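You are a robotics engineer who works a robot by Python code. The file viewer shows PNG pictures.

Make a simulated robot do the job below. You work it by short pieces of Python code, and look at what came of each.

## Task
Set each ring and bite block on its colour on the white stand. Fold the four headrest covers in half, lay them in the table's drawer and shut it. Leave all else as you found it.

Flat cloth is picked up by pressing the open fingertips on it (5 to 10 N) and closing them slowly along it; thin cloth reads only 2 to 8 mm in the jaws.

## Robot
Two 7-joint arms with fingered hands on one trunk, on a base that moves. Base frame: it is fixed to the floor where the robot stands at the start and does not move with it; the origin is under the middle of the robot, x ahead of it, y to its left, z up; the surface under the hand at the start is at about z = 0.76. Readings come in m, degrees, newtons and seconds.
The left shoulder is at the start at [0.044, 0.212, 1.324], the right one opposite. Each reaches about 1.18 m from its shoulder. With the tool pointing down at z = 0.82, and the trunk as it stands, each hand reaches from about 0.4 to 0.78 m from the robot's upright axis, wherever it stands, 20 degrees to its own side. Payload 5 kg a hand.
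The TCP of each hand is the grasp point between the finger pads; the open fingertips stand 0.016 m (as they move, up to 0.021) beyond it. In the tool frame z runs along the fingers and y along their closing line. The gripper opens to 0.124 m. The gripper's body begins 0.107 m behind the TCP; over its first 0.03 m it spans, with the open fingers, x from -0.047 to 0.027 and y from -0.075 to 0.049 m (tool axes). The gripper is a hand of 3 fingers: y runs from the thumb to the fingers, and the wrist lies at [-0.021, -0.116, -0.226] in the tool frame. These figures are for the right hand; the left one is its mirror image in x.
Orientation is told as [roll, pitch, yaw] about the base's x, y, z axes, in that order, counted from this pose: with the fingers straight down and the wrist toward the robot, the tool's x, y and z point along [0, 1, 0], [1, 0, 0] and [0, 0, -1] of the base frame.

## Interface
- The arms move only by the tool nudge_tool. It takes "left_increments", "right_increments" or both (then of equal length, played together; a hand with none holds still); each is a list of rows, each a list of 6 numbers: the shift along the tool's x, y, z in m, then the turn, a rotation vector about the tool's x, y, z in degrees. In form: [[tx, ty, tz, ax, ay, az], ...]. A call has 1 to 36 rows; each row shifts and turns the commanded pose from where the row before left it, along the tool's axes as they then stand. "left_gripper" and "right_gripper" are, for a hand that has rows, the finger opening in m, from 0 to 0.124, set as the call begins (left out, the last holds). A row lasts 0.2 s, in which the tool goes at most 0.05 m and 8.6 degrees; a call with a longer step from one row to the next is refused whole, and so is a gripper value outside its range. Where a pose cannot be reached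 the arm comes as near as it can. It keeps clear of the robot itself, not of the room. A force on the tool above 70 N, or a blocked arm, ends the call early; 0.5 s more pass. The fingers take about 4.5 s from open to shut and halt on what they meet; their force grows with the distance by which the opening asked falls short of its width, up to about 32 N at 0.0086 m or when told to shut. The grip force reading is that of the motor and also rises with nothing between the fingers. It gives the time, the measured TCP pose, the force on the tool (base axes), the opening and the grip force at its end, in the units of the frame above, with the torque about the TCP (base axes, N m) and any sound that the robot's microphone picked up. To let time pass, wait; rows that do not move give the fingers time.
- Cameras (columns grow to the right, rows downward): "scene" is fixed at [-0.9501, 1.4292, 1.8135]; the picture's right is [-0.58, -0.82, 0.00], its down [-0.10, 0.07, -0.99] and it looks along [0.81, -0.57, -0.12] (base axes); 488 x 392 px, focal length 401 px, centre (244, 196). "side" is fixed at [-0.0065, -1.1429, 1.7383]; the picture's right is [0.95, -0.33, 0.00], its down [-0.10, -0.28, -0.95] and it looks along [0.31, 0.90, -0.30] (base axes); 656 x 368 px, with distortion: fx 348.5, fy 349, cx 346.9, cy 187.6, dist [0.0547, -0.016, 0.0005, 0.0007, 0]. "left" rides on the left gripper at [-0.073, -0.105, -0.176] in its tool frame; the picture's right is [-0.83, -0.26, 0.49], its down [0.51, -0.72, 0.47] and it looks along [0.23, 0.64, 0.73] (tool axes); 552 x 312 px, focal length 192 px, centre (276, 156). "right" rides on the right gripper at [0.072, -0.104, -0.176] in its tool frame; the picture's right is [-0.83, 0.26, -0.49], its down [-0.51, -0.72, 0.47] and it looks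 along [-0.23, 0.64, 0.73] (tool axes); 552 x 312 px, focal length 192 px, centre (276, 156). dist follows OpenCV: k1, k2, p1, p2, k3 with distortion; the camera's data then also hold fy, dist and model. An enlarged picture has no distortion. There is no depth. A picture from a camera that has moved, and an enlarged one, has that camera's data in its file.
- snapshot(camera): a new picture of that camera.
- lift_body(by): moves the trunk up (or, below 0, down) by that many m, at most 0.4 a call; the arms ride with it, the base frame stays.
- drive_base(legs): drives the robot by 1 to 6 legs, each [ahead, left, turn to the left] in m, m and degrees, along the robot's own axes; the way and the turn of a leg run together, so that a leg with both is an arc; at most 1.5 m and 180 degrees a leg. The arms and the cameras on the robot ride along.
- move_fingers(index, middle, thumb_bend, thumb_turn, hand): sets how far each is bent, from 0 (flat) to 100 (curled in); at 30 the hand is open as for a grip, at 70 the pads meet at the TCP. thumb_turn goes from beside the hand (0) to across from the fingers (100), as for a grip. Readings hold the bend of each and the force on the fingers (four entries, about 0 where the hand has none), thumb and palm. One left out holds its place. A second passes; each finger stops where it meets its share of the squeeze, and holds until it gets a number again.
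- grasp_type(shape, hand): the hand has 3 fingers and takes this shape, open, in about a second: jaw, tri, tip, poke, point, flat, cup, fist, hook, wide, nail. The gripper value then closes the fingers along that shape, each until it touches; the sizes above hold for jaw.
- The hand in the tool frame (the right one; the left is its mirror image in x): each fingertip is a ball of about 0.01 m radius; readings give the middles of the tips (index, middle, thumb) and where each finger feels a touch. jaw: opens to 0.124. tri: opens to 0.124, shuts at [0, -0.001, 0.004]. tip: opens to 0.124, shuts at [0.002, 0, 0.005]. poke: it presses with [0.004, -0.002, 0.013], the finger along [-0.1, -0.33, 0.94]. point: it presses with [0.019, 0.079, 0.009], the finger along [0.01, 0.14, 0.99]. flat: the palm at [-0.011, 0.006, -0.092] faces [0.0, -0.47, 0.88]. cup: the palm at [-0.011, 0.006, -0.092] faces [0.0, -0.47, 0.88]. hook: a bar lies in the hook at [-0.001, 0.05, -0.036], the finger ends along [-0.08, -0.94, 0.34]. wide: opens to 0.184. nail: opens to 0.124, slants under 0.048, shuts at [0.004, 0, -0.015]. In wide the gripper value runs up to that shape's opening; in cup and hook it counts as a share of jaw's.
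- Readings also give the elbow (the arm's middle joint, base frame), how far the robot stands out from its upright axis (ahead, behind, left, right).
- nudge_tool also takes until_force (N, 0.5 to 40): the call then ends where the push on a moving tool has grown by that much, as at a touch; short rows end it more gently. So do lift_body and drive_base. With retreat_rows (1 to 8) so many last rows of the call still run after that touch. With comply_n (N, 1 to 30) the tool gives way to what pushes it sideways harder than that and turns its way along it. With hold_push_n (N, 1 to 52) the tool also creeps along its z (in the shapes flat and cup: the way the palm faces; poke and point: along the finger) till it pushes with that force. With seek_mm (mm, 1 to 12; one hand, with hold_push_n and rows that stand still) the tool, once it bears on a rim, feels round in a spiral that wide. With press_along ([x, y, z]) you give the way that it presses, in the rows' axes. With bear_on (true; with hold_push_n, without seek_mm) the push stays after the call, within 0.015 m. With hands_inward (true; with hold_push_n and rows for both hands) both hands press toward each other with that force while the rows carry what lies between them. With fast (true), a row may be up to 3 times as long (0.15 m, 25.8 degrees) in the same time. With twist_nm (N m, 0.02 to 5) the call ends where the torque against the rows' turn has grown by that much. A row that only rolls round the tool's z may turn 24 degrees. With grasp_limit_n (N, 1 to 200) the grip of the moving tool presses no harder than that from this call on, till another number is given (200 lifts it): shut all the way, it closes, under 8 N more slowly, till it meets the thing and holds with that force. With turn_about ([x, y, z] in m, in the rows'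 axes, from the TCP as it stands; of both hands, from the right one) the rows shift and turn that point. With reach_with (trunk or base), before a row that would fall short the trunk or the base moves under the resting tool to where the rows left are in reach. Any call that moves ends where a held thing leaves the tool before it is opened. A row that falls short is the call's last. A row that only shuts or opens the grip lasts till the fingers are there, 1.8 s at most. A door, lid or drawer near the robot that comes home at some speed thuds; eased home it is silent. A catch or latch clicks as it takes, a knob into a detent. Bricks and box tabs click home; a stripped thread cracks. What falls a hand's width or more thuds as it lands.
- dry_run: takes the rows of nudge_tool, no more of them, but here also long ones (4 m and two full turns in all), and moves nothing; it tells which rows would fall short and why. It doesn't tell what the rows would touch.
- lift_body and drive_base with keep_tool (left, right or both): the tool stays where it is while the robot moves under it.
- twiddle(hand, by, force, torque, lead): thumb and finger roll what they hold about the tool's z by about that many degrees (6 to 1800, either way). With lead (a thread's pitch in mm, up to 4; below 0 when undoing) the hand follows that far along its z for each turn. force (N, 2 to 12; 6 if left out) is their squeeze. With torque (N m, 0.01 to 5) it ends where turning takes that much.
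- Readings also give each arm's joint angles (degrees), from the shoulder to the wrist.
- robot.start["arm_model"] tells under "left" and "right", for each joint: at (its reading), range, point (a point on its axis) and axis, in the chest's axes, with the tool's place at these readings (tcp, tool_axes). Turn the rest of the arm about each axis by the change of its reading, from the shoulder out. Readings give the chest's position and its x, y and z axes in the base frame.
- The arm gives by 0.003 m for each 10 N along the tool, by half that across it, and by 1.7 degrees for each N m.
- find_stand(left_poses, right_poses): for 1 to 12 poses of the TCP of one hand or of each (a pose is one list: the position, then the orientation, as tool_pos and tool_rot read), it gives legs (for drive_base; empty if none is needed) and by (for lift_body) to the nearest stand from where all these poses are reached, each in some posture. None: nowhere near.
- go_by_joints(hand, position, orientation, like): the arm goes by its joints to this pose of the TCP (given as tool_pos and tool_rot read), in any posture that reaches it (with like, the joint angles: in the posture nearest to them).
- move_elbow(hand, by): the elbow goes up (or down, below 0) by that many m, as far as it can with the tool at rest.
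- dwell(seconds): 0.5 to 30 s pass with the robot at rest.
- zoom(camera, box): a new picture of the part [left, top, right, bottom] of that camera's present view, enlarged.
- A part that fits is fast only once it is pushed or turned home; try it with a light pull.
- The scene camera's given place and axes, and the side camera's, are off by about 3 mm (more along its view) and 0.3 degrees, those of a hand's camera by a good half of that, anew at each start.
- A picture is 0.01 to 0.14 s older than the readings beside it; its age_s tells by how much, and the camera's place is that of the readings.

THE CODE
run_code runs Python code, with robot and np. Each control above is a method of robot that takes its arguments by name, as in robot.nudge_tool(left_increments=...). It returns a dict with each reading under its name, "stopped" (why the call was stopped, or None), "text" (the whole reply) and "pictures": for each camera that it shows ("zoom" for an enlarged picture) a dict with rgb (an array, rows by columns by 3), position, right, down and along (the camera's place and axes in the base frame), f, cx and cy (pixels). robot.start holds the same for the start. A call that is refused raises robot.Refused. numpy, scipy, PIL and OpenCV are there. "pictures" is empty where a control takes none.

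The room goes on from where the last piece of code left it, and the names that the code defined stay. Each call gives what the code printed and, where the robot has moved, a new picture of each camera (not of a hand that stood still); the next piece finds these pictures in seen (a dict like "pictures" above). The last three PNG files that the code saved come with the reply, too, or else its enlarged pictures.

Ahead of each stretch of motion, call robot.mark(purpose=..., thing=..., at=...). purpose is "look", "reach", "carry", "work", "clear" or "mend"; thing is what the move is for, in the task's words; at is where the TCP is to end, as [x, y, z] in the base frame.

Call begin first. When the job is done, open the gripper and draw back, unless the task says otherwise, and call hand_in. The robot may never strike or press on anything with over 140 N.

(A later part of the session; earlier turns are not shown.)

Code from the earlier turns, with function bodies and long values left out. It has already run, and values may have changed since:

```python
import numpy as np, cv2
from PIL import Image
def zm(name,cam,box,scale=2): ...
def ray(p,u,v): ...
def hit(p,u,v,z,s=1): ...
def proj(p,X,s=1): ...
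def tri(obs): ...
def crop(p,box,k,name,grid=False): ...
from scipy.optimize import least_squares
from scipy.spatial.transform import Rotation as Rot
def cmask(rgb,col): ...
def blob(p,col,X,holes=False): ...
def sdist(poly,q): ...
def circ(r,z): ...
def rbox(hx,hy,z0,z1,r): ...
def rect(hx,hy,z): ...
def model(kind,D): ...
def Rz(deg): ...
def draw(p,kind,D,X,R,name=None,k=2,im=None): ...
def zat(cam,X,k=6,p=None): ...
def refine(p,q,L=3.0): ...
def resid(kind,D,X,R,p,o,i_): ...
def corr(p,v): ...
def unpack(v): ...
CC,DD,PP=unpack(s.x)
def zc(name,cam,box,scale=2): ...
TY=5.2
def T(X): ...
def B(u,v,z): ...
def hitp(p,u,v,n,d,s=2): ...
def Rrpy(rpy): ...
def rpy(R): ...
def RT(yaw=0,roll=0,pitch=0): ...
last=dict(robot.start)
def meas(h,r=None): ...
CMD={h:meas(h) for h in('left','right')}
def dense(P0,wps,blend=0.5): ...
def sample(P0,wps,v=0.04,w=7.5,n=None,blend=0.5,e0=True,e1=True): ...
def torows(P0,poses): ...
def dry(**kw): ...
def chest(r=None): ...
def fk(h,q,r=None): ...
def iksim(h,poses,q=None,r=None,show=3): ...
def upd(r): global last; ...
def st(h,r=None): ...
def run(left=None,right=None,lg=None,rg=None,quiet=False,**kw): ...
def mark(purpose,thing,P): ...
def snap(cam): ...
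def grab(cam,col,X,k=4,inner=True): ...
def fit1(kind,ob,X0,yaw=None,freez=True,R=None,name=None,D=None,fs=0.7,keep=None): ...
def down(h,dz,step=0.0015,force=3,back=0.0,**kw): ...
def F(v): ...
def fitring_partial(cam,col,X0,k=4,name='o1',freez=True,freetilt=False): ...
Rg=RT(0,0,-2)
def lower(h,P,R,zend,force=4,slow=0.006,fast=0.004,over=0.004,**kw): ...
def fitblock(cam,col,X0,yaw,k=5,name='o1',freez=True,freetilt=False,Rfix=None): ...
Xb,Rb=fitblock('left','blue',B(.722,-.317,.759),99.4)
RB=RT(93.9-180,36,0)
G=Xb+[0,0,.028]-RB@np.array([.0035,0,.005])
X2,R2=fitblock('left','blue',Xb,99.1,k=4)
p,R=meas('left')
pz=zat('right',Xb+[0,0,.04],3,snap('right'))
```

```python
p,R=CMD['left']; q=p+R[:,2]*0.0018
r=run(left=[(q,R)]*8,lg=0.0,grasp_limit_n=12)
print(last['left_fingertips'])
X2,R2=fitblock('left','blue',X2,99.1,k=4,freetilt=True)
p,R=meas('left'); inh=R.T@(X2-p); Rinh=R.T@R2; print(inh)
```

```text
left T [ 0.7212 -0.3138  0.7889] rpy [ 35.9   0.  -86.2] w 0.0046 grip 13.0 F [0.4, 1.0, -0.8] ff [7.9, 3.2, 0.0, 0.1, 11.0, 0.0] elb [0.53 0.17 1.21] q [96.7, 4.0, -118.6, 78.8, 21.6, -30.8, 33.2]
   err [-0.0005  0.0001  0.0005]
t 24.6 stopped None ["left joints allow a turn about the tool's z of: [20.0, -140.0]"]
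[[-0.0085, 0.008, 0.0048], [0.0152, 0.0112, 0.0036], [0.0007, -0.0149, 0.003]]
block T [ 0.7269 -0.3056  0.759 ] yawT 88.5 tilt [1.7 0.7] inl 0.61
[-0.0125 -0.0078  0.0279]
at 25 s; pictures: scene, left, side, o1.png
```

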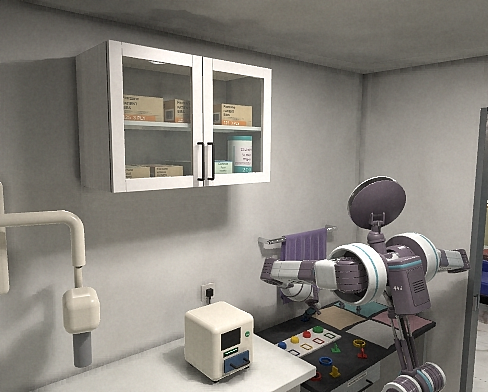

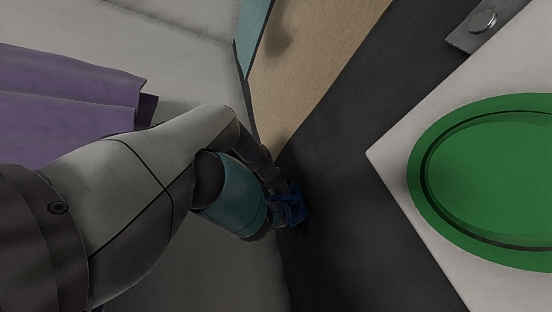

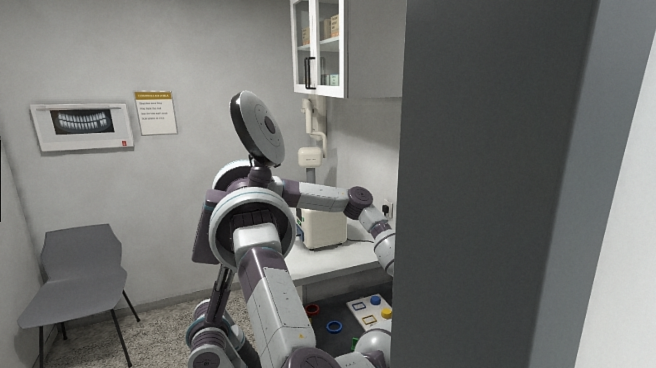

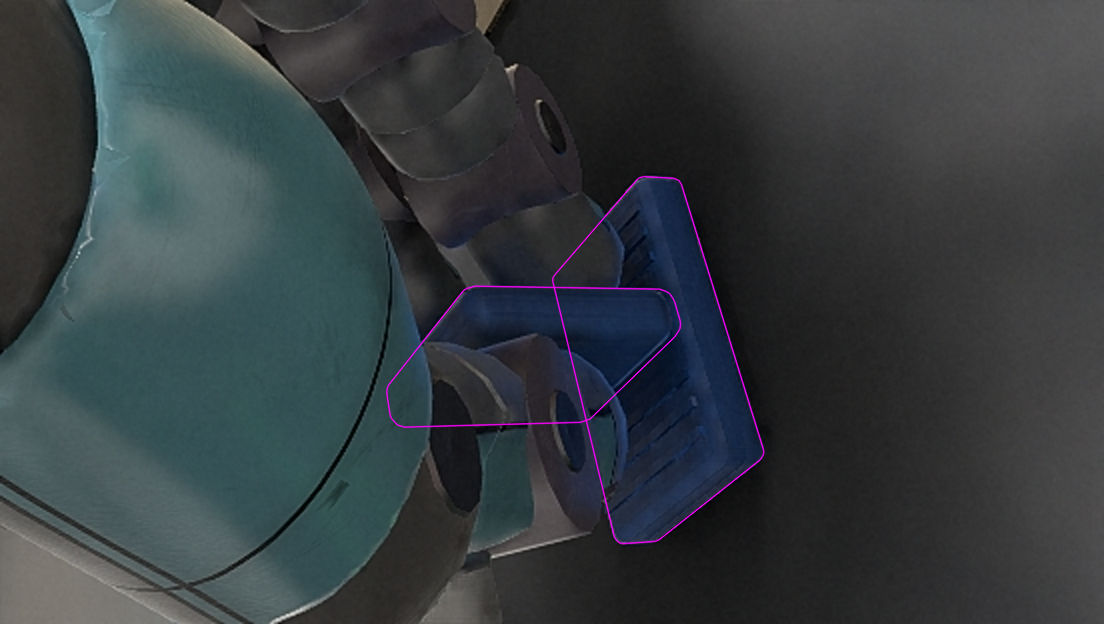

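```python
def P6(P,R): return [float(x) for x in np.r_[P,rpy(R)]]
L=[(B(.483,.054,.803),RT(5,36,0)),(B(.336,-.017,.777),Rg),(B(.565,.054,.82),Rg),(B(.29,.125,.777),Rg),(B(.565,-.142,.82),Rg)]
Rr=[(B(.334,-.304,.777),Rg),(B(.565,-.044,.82),Rg),(B(.373,-.148,.79),RT(49.5)),(B(.483,-.24,.8),RT()),(B(.251,-.204,.79),RT(41)),(B(.483,-.142,.8),RT()),(B(.24,.038,.79),RT(78.4)),(B(.483,-.044,.8),RT())]
r=robot.find_stand(left_poses=[P6(*x) for x in L],right_poses=[P6(*x) for x in Rr]); print(r['text'])
for du,dv in((.20,.03),(.22,.03)):
    sh=B(du,dv,0)
    print(du,dv)
    print(dry(left=[(B(.6,-.28,.88),RB)]+[(P+sh,R) for P,R in L])['text'].split('\n')[0])
    print(dry(right=[(P+sh,R) for P,R in Rr])['text'].split('\n')[0])
    iksim('left',sample(CMD['left'],[(B(.62,-.28,.88),RB)]+[(P+sh,R) for P,R in L[:1]]),show=6)
```

```text
legs: [[0.0, -0.15, 0.0]]
by: 0.0
0.2 0.03
every row is in reach
right hand would fall short: row 2, 3, 4, 5, 6, 7, 8 (row 2: the arm would meet the other arm; short by 0.242 m and 0.0 degrees; the last pose is in reach with the trunk moved by 0.05 m; with reach_with the robot looks for a place from which the rows are in reach)
0 tcp [ 0.71 -0.31  0.8 ] elb [0.53 0.17 1.22] wr [ 0.59 -0.2   0.99] [  97.    5. -118.   82.   21.  -33.   34.] 0.0
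6 tcp [ 0.64 -0.18  0.86] elb [0.53 0.27 1.23] wr [ 0.48 -0.13  1.05] [  98.   17. -114.  107.   18.  -68.   50.] 0.0
12 tcp [ 0.67 -0.    0.82] elb [0.5  0.33 1.18] wr [ 0.52 -0.08  1.02] [  91.   24. -109.  104.   23.  -93.   70.] 0.0
16 tcp [0.68 0.08 0.8 ] elb [0.49 0.36 1.16] wr [ 0.58 -0.04  1.  ] [  88.   28. -105.   98.   28. -101.   78.] 0.0
0.22 0.03
every row is in reach
right hand would fall short: row 2, 3, 4, 5, 6, 7, 8 (row 2: the arm would meet the other arm; short by 0.268 m and 0.0 degrees; the last pose is in reach with the trunk moved by 0.05 m; with reach_with the robot looks for a place from which the rows are in reach)
0 tcp [ 0.71 -0.31  0.8 ] elb [0.53 0.17 1.22] wr [ 0.59 -0.2   0.99] [  97.    5. -118.   82.   21.  -33.   34.] 0.0
6 tcp [ 0.64 -0.18  0.86] elb [0.53 0.27 1.23] wr [ 0.49 -0.13  1.05] [  98.   17. -114.  107.   18.  -67.   50.] 0.0
12 tcp [ 0.68 -0.    0.82] elb [0.51 0.33 1.19] wr [ 0.54 -0.08  1.02] [  92.   24. -109.  102.   23.  -92.   69.] 0.0
16 tcp [0.7  0.08 0.8 ] elb [0.49 0.35 1.17] wr [ 0.6  -0.04  1.  ] [  88.   27. -105.   95.   29.  -99.   77.] 0.0
at 25 s; pictures: scene, side
```

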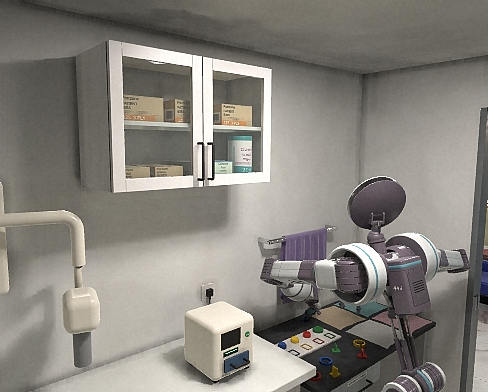

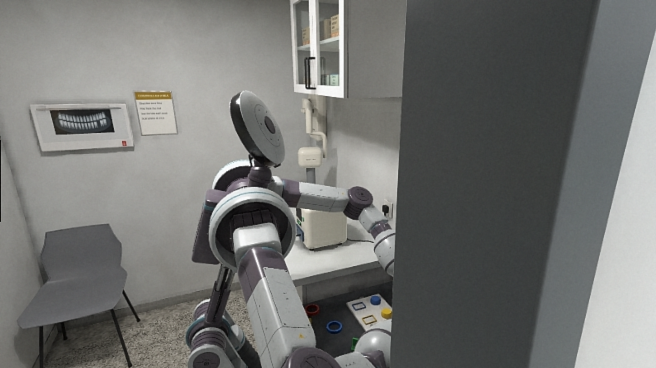

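```python
p,R=CMD['left']
mark('carry','blue bite block',B(.483,.054,.803))
r=run(left=sample(CMD['left'],[(p+B(-.008,0,.02),R),(B(.655,-.28,.86),RT(-78,36,0))],v=0.03))
def drive(legs,**kw):
    r=robot.drive_base(legs=legs,**kw); upd(r)
    for h in CMD: CMD[h]=meas(h); st(h)
    print(r['stopped'],r['robot x, y, heading'],r['stands out'],r['clock'])
    return r
r=drive([[-0.19,-0.03,0]])
```

```text
left T [ 0.6551 -0.2794  0.8603] rpy [ 36.1  -0.1 -78.2] w 0.0042 grip 12.1 F [-0.1, 0.8, -1.8] ff [8.0, 3.5, 0.0, 0.0, 11.6, 0.1] elb [0.54 0.21 1.25] q [100.7, 9.3, -115.2, 97.6, 20.7, -50.0, 40.3]
   err [0.0001 0.0006 0.0003]
t 26.3 stopped None ["left joints allow a turn about the tool's z of: [40.0, -140.0]"]
left T [ 0.464  -0.293   0.8596] rpy [ 36.1  -0.1 -78.2] w 0.0042 grip 11.9 F [0.6, 0.8, -1.6] ff [8.2, 3.6, 0.0, 0.1, 11.8, 0.1] elb [0.35 0.2  1.25] q [100.7, 9.3, -115.3, 97.7, 20.8, -50.0, 40.3]
right T [ 0.3238 -0.4829  0.859 ] rpy [-0.1 -2.2  0.1] w 0.0901 grip 0.2 F [0.8, 0.6, -0.7] ff [0.0, 0.1, 0.1, 0.0, 0.0, 0.0] elb [-0.17 -0.7   1.22] q [21.0, 80.1, -30.1, 120.7, 36.8, -42.0, 48.8]
None [-0.1897, -0.0338, -0.2] [0.71, 0.26, 0.33, 0.77] 28.5
at 28 s; pictures: scene, right, left, side
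```

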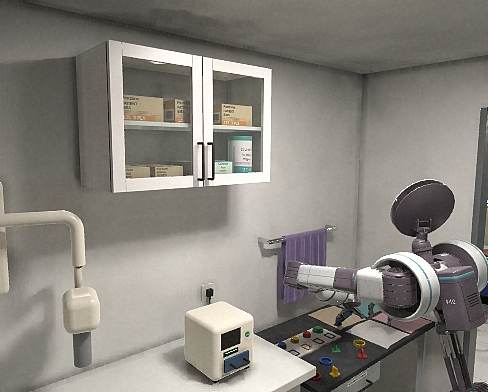

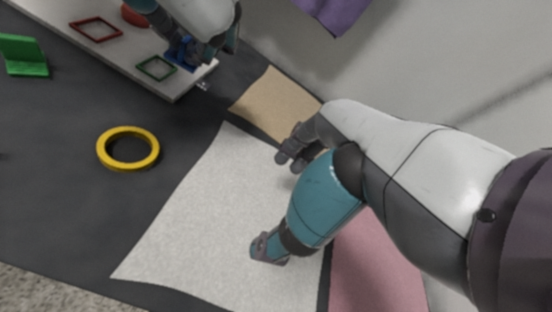

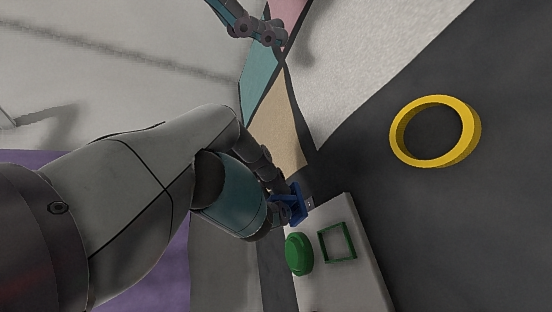

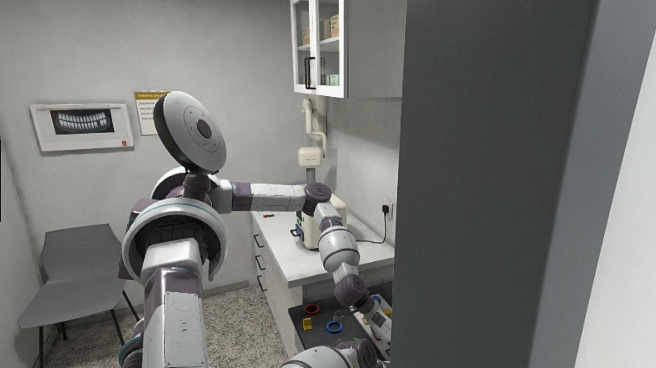

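```python
def inhand_block(h,col,inh,Rinh,k=4,name='o1'):
    p,R=meas(h); X0=p+R@inh; Rb0=R@Rinh
    pz=zat(h,X0+Rb0[:,2]*.015,k,snap(h)); o,i_=blob(pz,col,X0+Rb0[:,2]*.01); pts=refine(pz,o)
    parts,_=model('block',DD['block'])
    def un(v): return X0+v[:3]/1000, Rot.from_rotvec(np.radians(v[3:])).as_matrix()@Rb0
    def F(v):
        X,Rq=un(v); return np.r_[np.min([sdist(proj(pz,P@Rq.T+X),pts) for P in parts],0),0.3*v]
    v=np.zeros(6)
    for fs in(2,1,0.5): s=least_squares(F,v,loss='cauchy',f_scale=fs); v=s.x
    X,Rq=un(v); draw(pz,'block',DD['block'],X,Rq,name,2)
    print('change',v.round(1),'inl',round(float(np.mean(np.abs(s.fun)<1)),2),'base T',T(X),'eul',(Rot.from_matrix(Rz(-TY)@Rq).as_euler('xyz',degrees=True)).round(1))
    return R.T@(X-p),R.T@Rq
inh,Rinh=inhand_block('left','blue',inh,Rinh); print(inh)
ob=grab('right','yellow',PP['yR'][0]+[0,0,.006]); yR,_=fit1('ring',ob,PP['yR'][0],name='o2')
ob=grab('left','yellow',PP['yR'][0]+[0,0,.006],3); fit1('ring',ob,PP['yR'][0])
ob=grab('left','green',PP['gF'][0]+[0,0,.003],4); fit1('frame',ob,PP['gF'][0],yaw=5.2,name='o3')
```

```text
change [13.  -4.2 -9.  -0.5 -2.  -0.3] inl 0.45 base T [ 0.4811 -0.2895  0.8207] eul [-1.5 -0.8 96.2]
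[-0.0088  0.0001  0.0417]
ring T [ 0.3373 -0.3073  0.7607] yawT  med 0.99 inl 0.5
ring T [ 0.3391 -0.3007  0.759 ] yawT  med 0.15 inl 0.96
frame T [ 0.4871 -0.2377  0.7715] yawT -0.7 med 0.39 inl 0.86
at 28 s; pictures: o1.png, o2.png, o3.png
```

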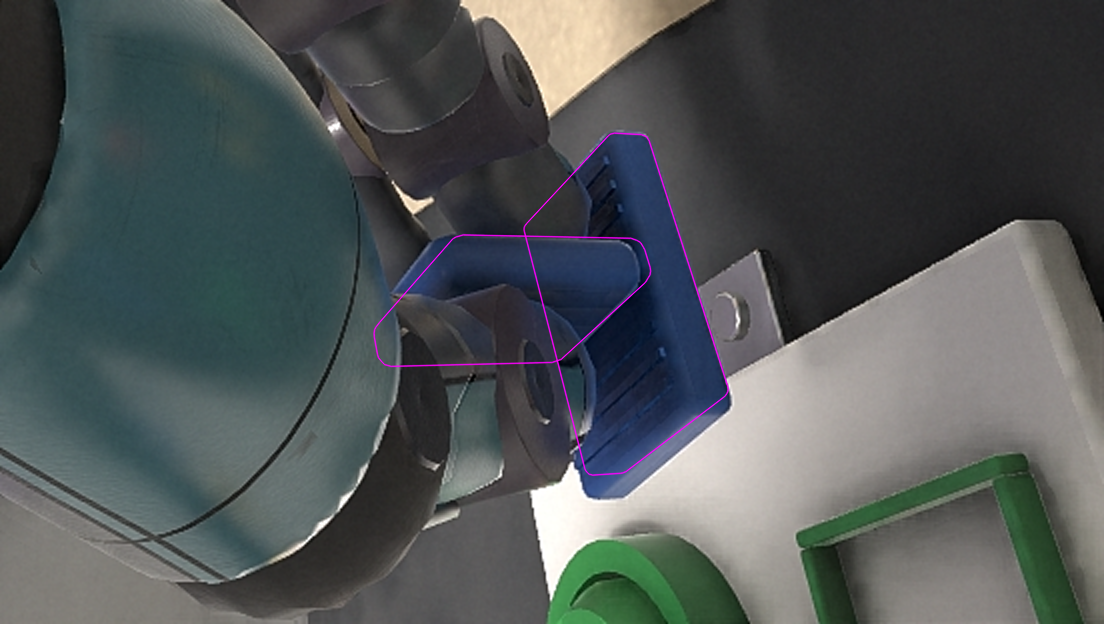

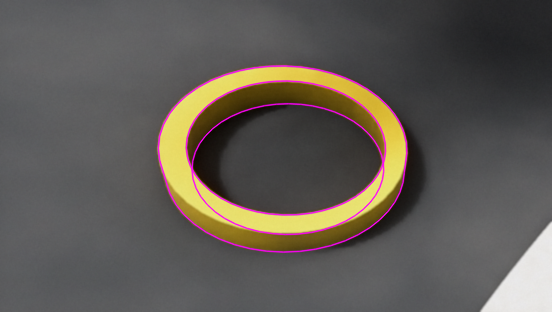

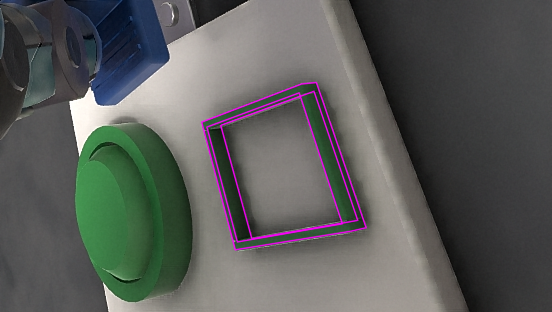

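```python
pz=zat('left',meas('left')[0]+[0,0,-.02],4,snap('left'))
hs=cv2.cvtColor(cv2.GaussianBlur(pz['rgb'],(0,0),0.8),cv2.COLOR_RGB2HSV)
def cmask(rgb,col):
    im=cv2.GaussianBlur(rgb,(0,0),0.8)
    h=cv2.cvtColor(im,cv2.COLOR_RGB2HSV).astype(int);H,S,V=h[...,0],h[...,1],h[...,2]
    R,G,B=[im[...,i].astype(int) for i in range(3)]
    if col=='blue': m=(H>102)&(H<120)&(S>70)&(B-R>14)
    if col=='green': m=(H>48)&(H<82)&(S>60)&(G-R>10)
    if col=='red': m=((H<8)|(H>172))&(S>85)&(R-G>18)
    if col=='yellow': m=(H>20)&(H<35)&(S>105)&(R-B>24)
    return m.astype(np.uint8)
p_,R_=B(.7212,-.3138,.7889),RT(-86.2,35.9,0)
inh0=R_.T@(X2-p_); Rinh0=R_.T@R2
inh,Rinh=inhand_block('left','blue',inh0,Rinh0); print(inh,inh0)
ob=grab('right','yellow',PP['yR'][0]+[0,0,.006]); yR,_=fit1('ring',ob,PP['yR'][0])
```

```text
change [ 1.3  0.2 -1.4  1.4  1.1  2.7] inl 0.47 base T [ 0.4699 -0.284   0.8283] eul [ 1.1 -3.3 99.2]
[-0.0122 -0.0076  0.0298] [-0.0125 -0.0078  0.0279]
ring T [ 0.3372 -0.3072  0.7608] yawT  med 0.27 inl 0.95
at 28 s; pictures: o1.png
```

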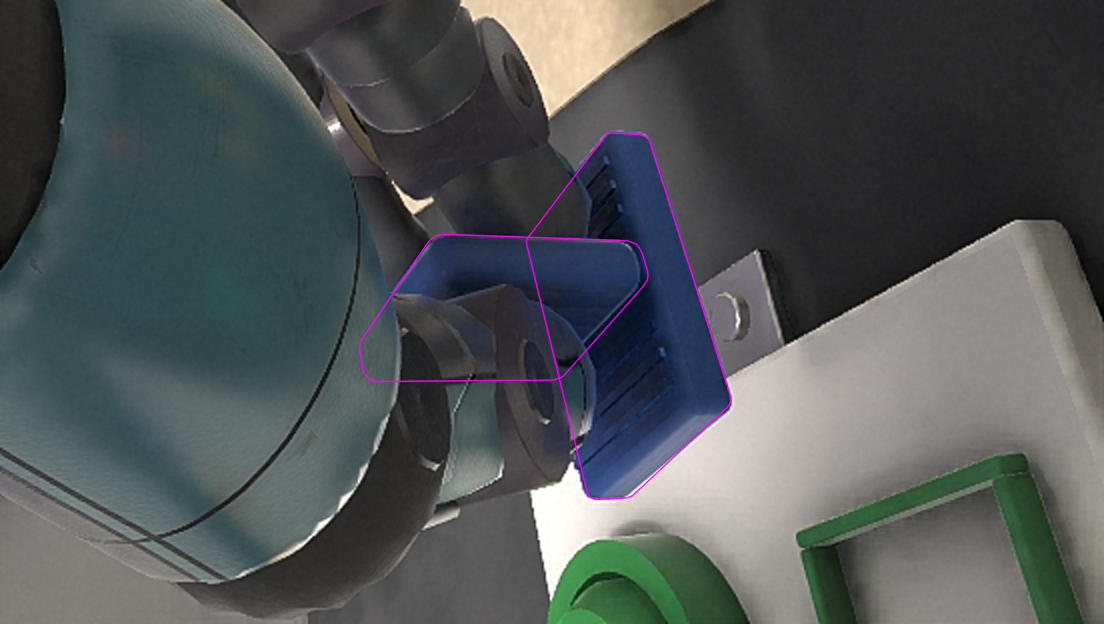

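```python
Rp=Rz(TY+180)@Rinh.T; print(rpy(Rp))
bFl=B(.487,.057,.7715)
hov=bFl+[0,0,.022]-Rp@inh
psl=sample(CMD['left'],[(hov+B(0,-.05,.035),Rp),(hov,Rp)],v=0.038,w=7.5)
pre=(yR+B(0,.003,.034),Rg)
psr=[CMD['right']]*5+sample(CMD['right'],[(pre[0]+B(0,-.01,.04),Rg),pre],v=0.03)
print(len(psl),len(psr))
print(dry(left=psl+[psl[-1]]*max(0,len(psr)-len(psl)),right=psr+[psr[-1]]*max(0,len(psl)-len(psr)))['text'])
mark('carry','blue bite block',hov-[0,0,.022])
r=run(left=psl,right=psr)
```

```text
[37.0864 -3.4254  7.7847]
14 14
every row is in reach
left fingertips at the last pose, as now bent (base frame): [[0.495, 0.091, 0.817], [0.493, 0.11, 0.833], [0.471, 0.094, 0.823]]
right fingertips at the last pose, as now bent (base frame): [[0.416, -0.258, 0.792], [0.418, -0.283, 0.792], [0.307, -0.277, 0.789]]
left T [0.4919 0.0497 0.8262] rpy [37.2 -3.7  2.5] w 0.0042 grip 12.3 F [-0.8, -0.3, 0.2] ff [8.1, 3.5, 0.0, 0.1, 11.8, 0.0] elb [0.31 0.33 1.17] q [89.8, 25.8, -106.4, 100.1, 26.0, -103.4, 79.3]
   err [-0.0011  0.0006  0.0012]
right T [ 0.3363 -0.3036  0.7959] rpy [-0.1 -2.2  0.2] w 0.0901 grip 0.0 F [0.1, 0.3, 0.1] ff [0.1, 0.0, 0.1, 0.0, 0.0, 0.0] elb [-0.13 -0.61  1.04] q [27.3, 54.8, -38.4, 123.9, 17.8, -63.1, 50.5]
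   err [-0.0009  0.0005  0.0011]
t 31.7 stopped None ["left joints allow a turn about the tool's z of: [240.0, -90.0]", "right joints allow a turn about the tool's z of: [70.0, -230.0]"]
at 32 s; pictures: scene, right, left, side
```

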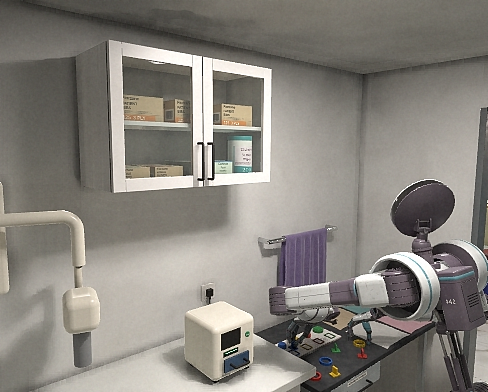

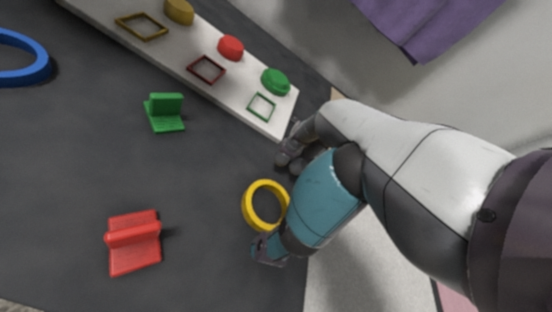

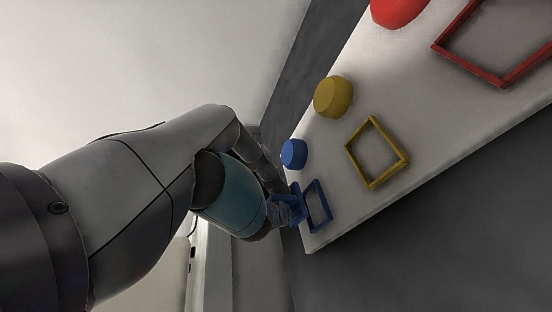

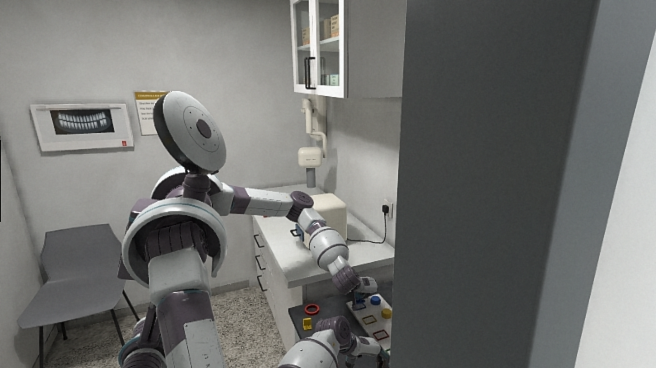

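```python
ob=grab('left','yellow',PP['yF'][0]+[0,0,.003],3); Xf,yf=fit1('frame',ob,PP['yF'][0],yaw=5.2)
bF2=Xf+Rz(yf)@np.array([0,.0982,0]); print('from yellow',T(bF2))
p,R=meas('left')
pz=zat('left',bFl+[0,0,.015],4,snap('left'))
im=draw(pz,'block',DD['block'],p+R@inh,R@Rinh); draw(pz,'frame',DD['frame'],bF2,Rz(yf),'o1',im=im)
print('block by left',T(p+R@inh))
ps=corr(zat('side',bFl+[0,0,.015],6),CC['side'])
off=bF2-PP['bF'][0]; print(T(off))
im=draw(ps,'block',DD['block'],p+R@inh-off,R@Rinh); draw(ps,'frame',DD['frame'],PP['bF'][0],Rz(5.2),'o2',im=im)
ps=corr(zat('scene',bFl+[0,0,.015],6),CC['scene'])
im=draw(ps,'block',DD['block'],p+R@inh-off,R@Rinh); draw(ps,'frame',DD['frame'],PP['bF'][0],Rz(5.2),'o3',im=im)
```

```text
frame T [ 0.4826 -0.042   0.7698] yawT -0.4 med 0.45 inl 0.7
from yellow [0.4833 0.0562 0.7698]
block by left [0.486  0.0577 0.7947]
[ 0.0004  0.0019 -0.0039]
at 32 s; pictures: o1.png, o2.png, o3.png
```

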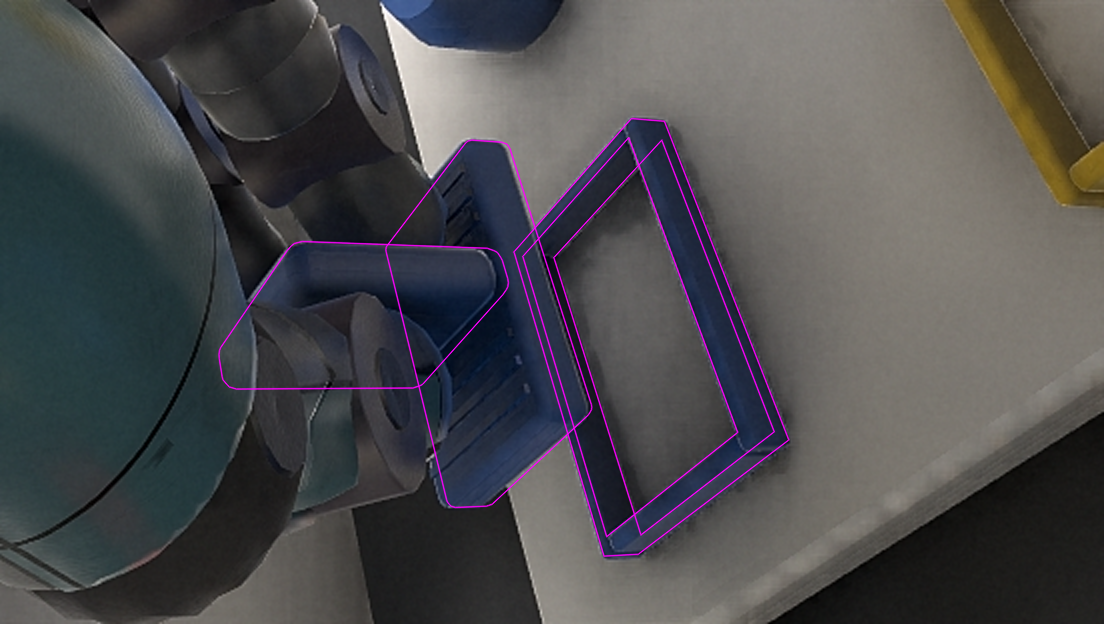

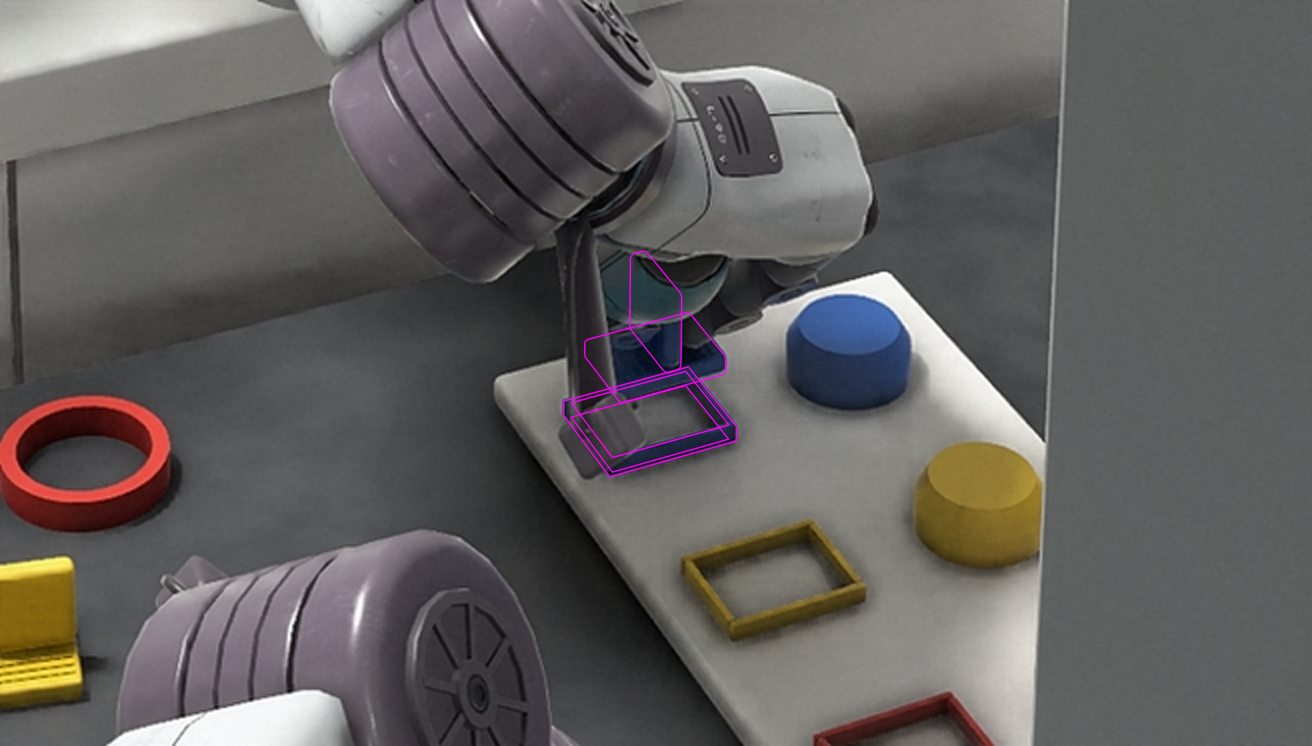

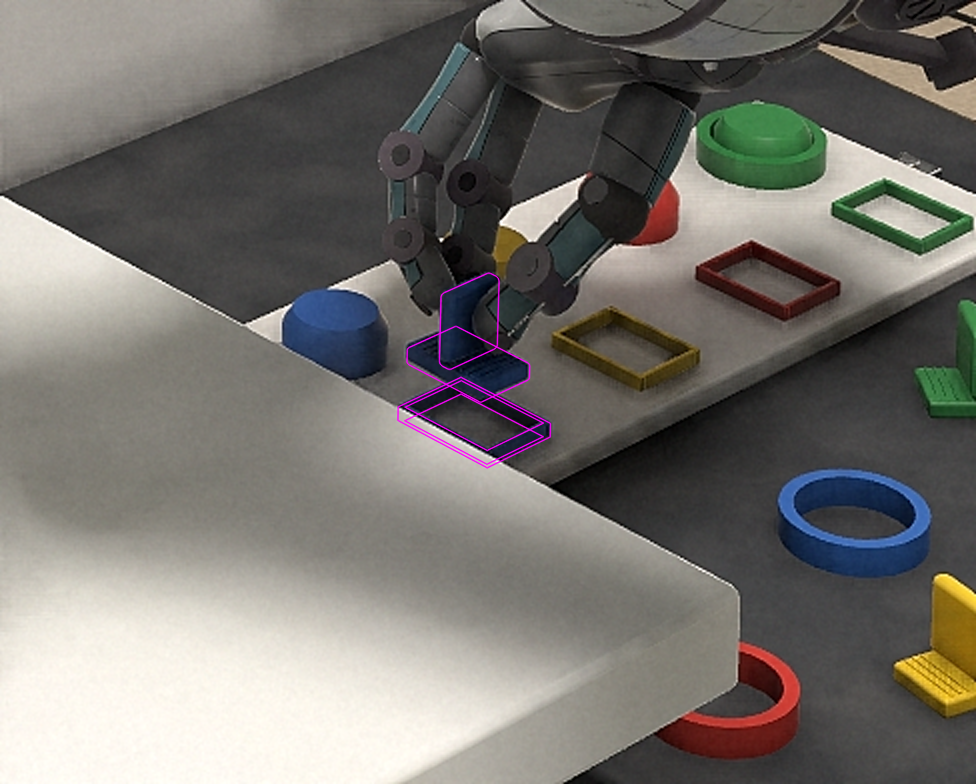

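```python
pc,Rc=CMD['left']; p,R=meas('left')
delta=bF2-(p+R@inh)+B(-.0003,0,0)
zend=p[2]+delta[2]
r=lower('left',pc+delta,Rc,zend,slow=0.008,force=3)
p,R=meas('left'); print('block',T(p+R@inh),'frame',T(bF2))
pz=zat('left',bFl+[0,0,.015],4,snap('left'))
im=draw(pz,'block',DD['block'],p+R@inh,R@Rinh); draw(pz,'frame',DD['frame'],bF2,Rz(yf),'o1',im=im)
```

```text
left T [0.4895 0.0479 0.8003] rpy [37.2 -3.6  2.5] w 0.0038 grip 11.7 F [-1.3, 0.0, 1.0] ff [8.1, 3.6, 0.0, 0.0, 11.9, 0.1] elb [0.3  0.33 1.16] q [87.7, 24.9, -106.7, 98.1, 24.4, -102.3, 79.9]
   err [-0.0006  0.0004  0.0042]
t 35.1 stopped stopped in row 15 (left hand): the force on the tool changed by as much as was asked; the commanded pose now lies on the row's line, as far along as the tool got ["left joints allow a turn about the tool's z of: [240.0, -90.0]", "stopped in row 15 (left hand): the force on the tool changed by as much as was asked; the commanded pose now lies on the row's line, as far along as the tool got"]
block [0.4835 0.0559 0.7688] frame [0.4833 0.0562 0.7698]
at 35 s; pictures: scene, left, side, o1.png
```

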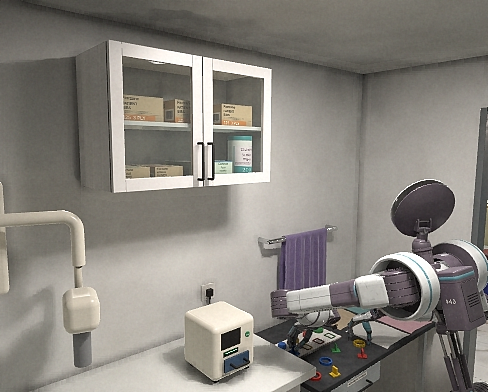

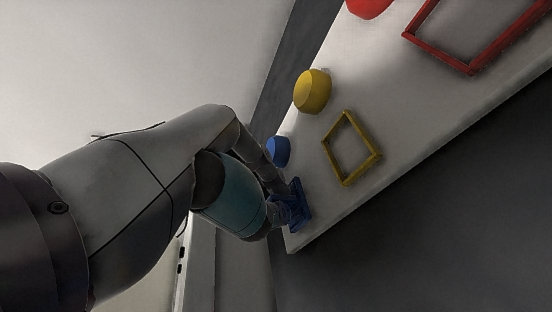

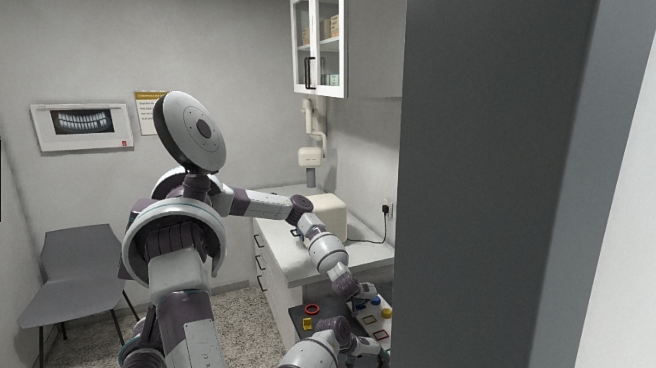

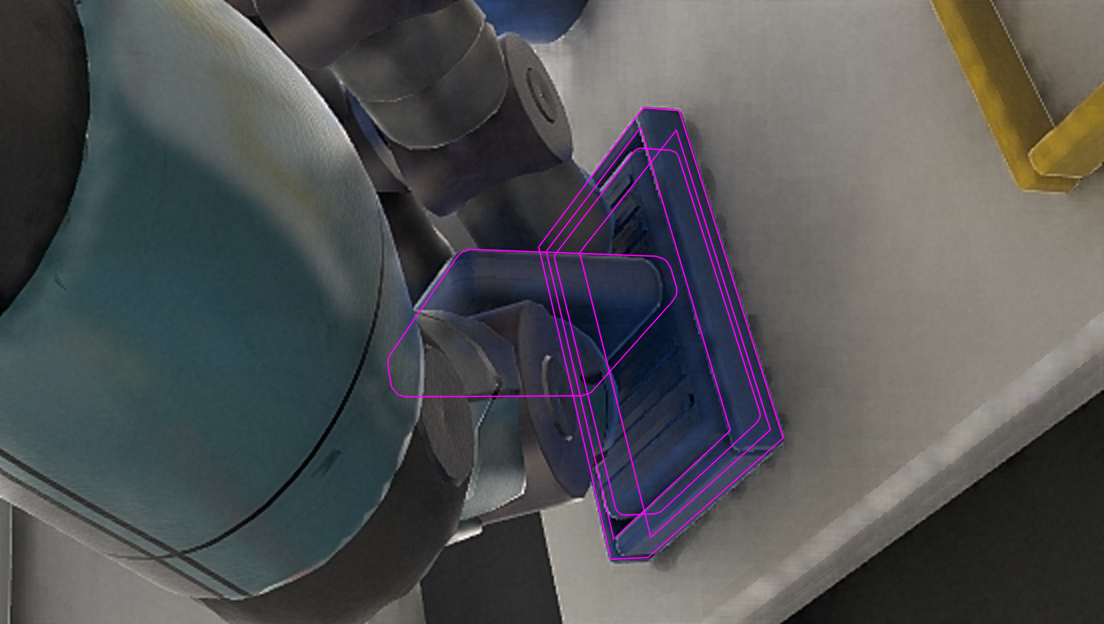

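```python
yR2=fitring_partial('right','yellow',yR,name=None)
p,R=CMD['left']
mark('clear','blue bite block',p+[0,0,.05])
r=run(left=[(p,R)],lg=0.03,quiet=True)
bRl=B(.339,-.015,.759)
preL=(bRl+B(0,-.003,.04),Rg)
psl=sample(CMD['left'],[(p+B(0,-.015,.055),R),(preL[0]+B(.02,0,.05),RT(0,8,-2)),preL],v=0.032,w=7)
gr=(yR2+B(0,.003,.0168),Rg)
psr=[CMD['right']]*(len(psl)-6)+sample(CMD['right'],[gr],n=6)
mark('reach','yellow ring and blue ring',gr[0])
r=run(left=psl,right=psr,lg=0.09)
```

```text
ring T [ 0.3372 -0.3072  0.7603] tilt [0. 0.] inl 0.75
t 36.6 stopped None ["left joints allow a turn about the tool's z of: [240.0, -90.0]"]
left T [ 0.3387 -0.0175  0.7994] rpy [ 0.3 -1.8  0.1] w 0.0901 grip 0.1 F [-0.1, -0.1, -0.2] ff [0.0, 0.1, 0.1, 0.0, 0.0, 0.0] elb [0.23 0.43 1.12] q [77.6, 38.8, -100.8, 123.9, 14.5, -86.2, 100.8]
   err [-0.0003  0.0005  0.0004]
right T [ 0.336  -0.304   0.7779] rpy [-0.1 -2.2  0.2] w 0.0901 grip 0.1 F [0.4, 0.3, 0.0] ff [0.1, 0.0, 0.1, 0.1, 0.0, 0.1] elb [-0.13 -0.61  1.03] q [26.5, 54.0, -39.0, 122.2, 16.4, -61.5, 50.5]
   err [-0.0012  0.0002  0.0008]
t 38.9 stopped None ["left joints allow a turn about the tool's z of: [90.0, -70.0]", "right joints allow a turn about the tool's z of: [100.0, -230.0]"]
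at 39 s; pictures: scene, right, left, side, 149_zoom.png
```

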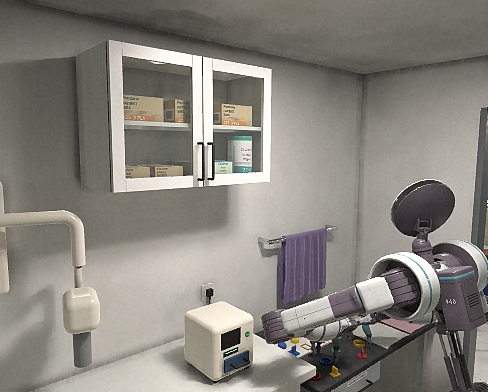

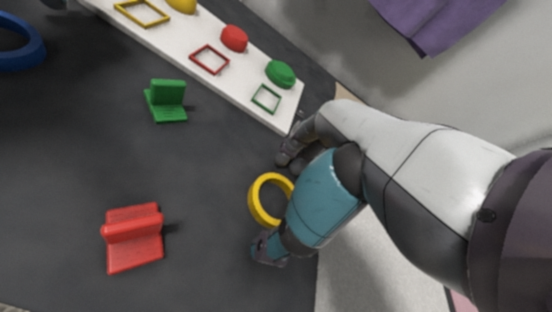

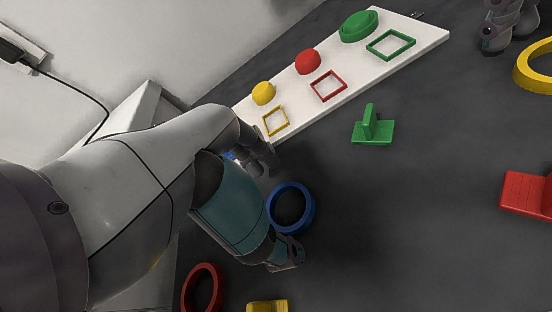

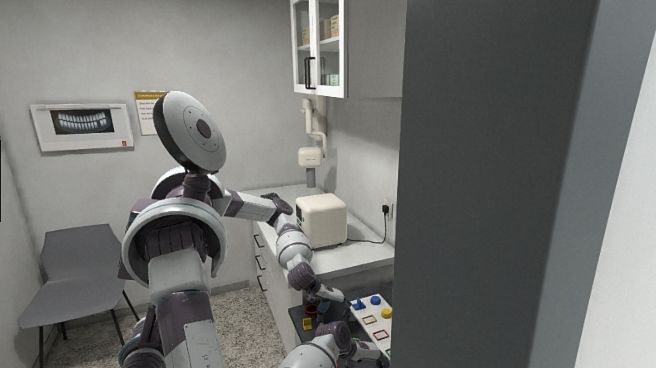

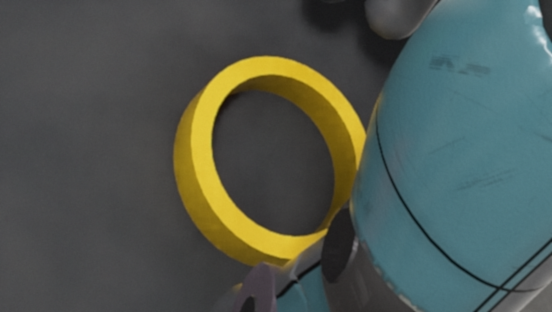

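```python
bRl=fitring_partial('left','blue',bRl,name='o1')
pc,Rc=CMD['left']; p,R=meas('left')
tg=bRl+B(0.0008,-.003,.0165)+(pc-p)
mark('reach','blue ring',tg)
r=lower('left',tg,Rg,tg[2],slow=0.003,force=3,fast=0.005)
print('touch offset',meas('left')[0][2]-bRl[2])
```

```text
ring T [ 0.3364 -0.017   0.759 ] tilt [0. 0.] inl 0.93
left T [ 0.3366 -0.0205  0.7774] rpy [ 0.  -2.   0.1] w 0.0904 grip 0.1 F [-0.3, -0.1, 0.1] ff [0.0, 0.1, 0.1, 0.1, 0.2, 0.0] elb [0.23 0.43 1.11] q [75.6, 38.2, -101.2, 122.0, 12.1, -85.0, 101.4]
   err [-0.0008  0.      0.0068]
t 40.9 stopped stopped in row 7 (left hand): the force on the tool changed by as much as was asked; the commanded pose now lies on the row's line, as far along as the tool got ["left joints allow a turn about the tool's z of: [90.0, -70.0]", "stopped in row 7 (left hand): the force on the tool changed by as much as was asked; the commanded pose now lies on the row's line, as far along as the tool got"]
touch offset 0.018393277704869426
at 41 s; pictures: scene, left, side, o1.png
```

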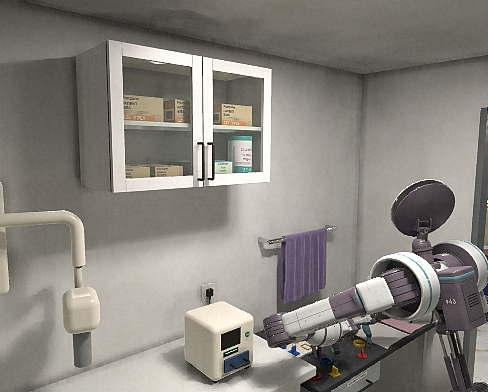

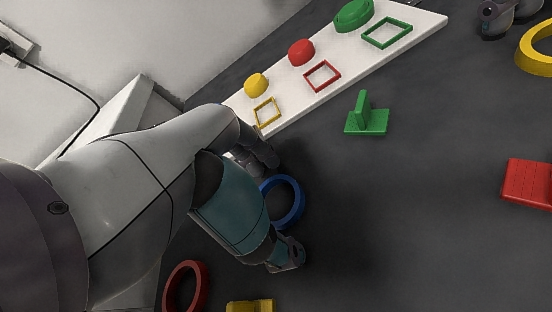

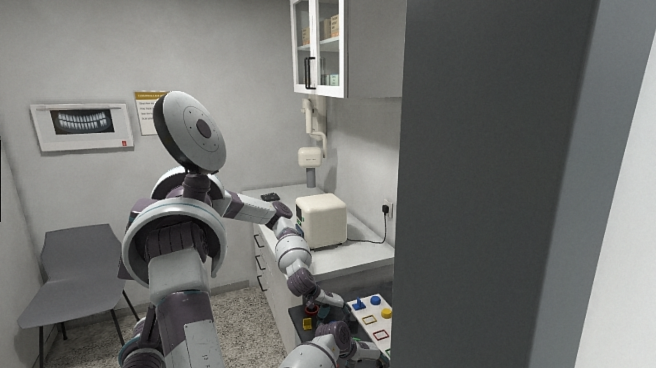

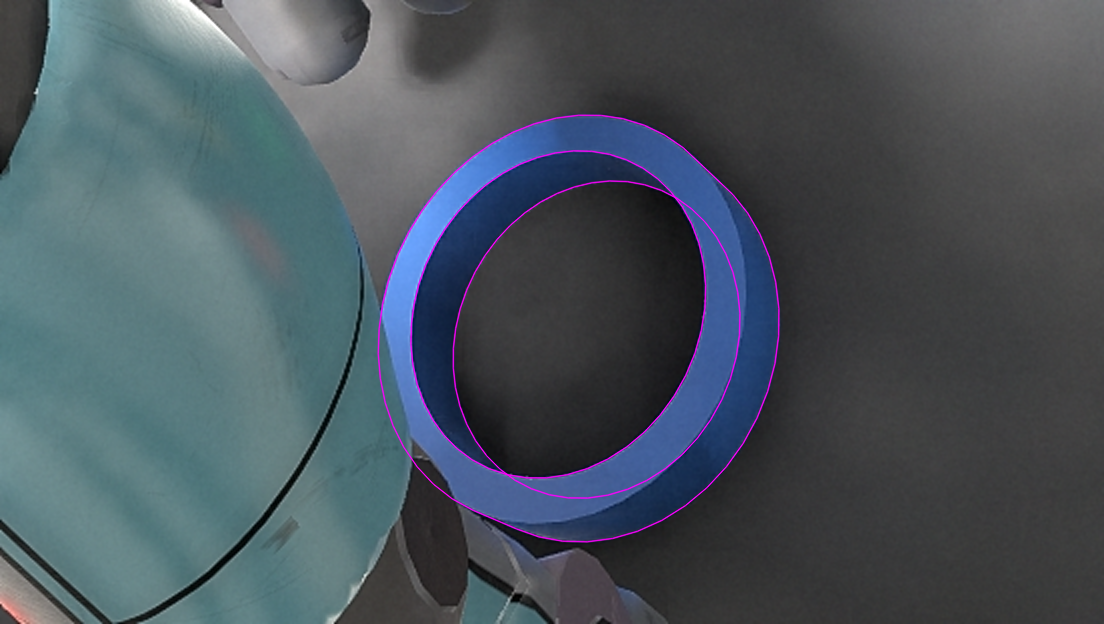

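```python
pl,Rl=CMD['left']; pr,Rr_=CMD['right']
r=run(left=[(pl+[0,0,.0006],Rl)]*6,right=[(pr+B(.001,0,-.0003),Rr_)]*6,lg=0.045,rg=0.045,grasp_limit_n=12)
INH={}
for h,col,X0,nm in(('left','blue',bRl,'o1'),('right','yellow',yR2,'o2')):
    X=fitring_partial(h,col,X0,name=nm); p,R=meas(h); INH[h]=R.T@(X-p); print(INH[h],last[h+'_fingertips'])
```

```text
left T [ 0.337  -0.0199  0.778 ] rpy [ 0.  -2.   0.1] w 0.0524 grip 12.5 F [-0.1, -0.3, -0.2] ff [7.7, 4.4, 0.0, 0.0, 12.4, 0.1] elb [0.23 0.43 1.11] q [75.7, 38.3, -101.2, 122.1, 12.2, -84.9, 101.3]
   err [0.0004 0.0006 0.    ]
right T [ 0.3376 -0.3037  0.7782] rpy [-0.1 -2.2  0.2] w 0.0524 grip 11.7 F [0.4, 0.6, 0.1] ff [6.7, 3.7, 0.0, 0.1, 11.2, 0.1] elb [-0.13 -0.61  1.03] q [26.7, 53.9, -39.0, 122.1, 16.4, -61.5, 50.4]
   err [-0.0006  0.0005  0.0014]
t 42.6 stopped None ["left joints allow a turn about the tool's z of: [90.0, -70.0]", "right joints allow a turn about the tool's z of: [100.0, -230.0]"]
ring T [ 0.3319 -0.0172  0.76  ] tilt [0. 0.] inl 0.73
[ 0.0027 -0.0057  0.0178] [[-0.008, 0.0344, 0.0046], [0.0157, 0.0338, 0.0051], [0.0001, -0.0397, 0.0031]]
ring T [ 0.3384 -0.3073  0.7595] tilt [0. 0.] inl 0.58
[-0.0036  0.0001  0.0187] [[0.0093, 0.0349, 0.0047], [-0.0154, 0.0346, 0.0047], [0.0016, -0.0389, 0.0035]]
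at 43 s; pictures: scene, right, left, side, o1.png, o2.png
```

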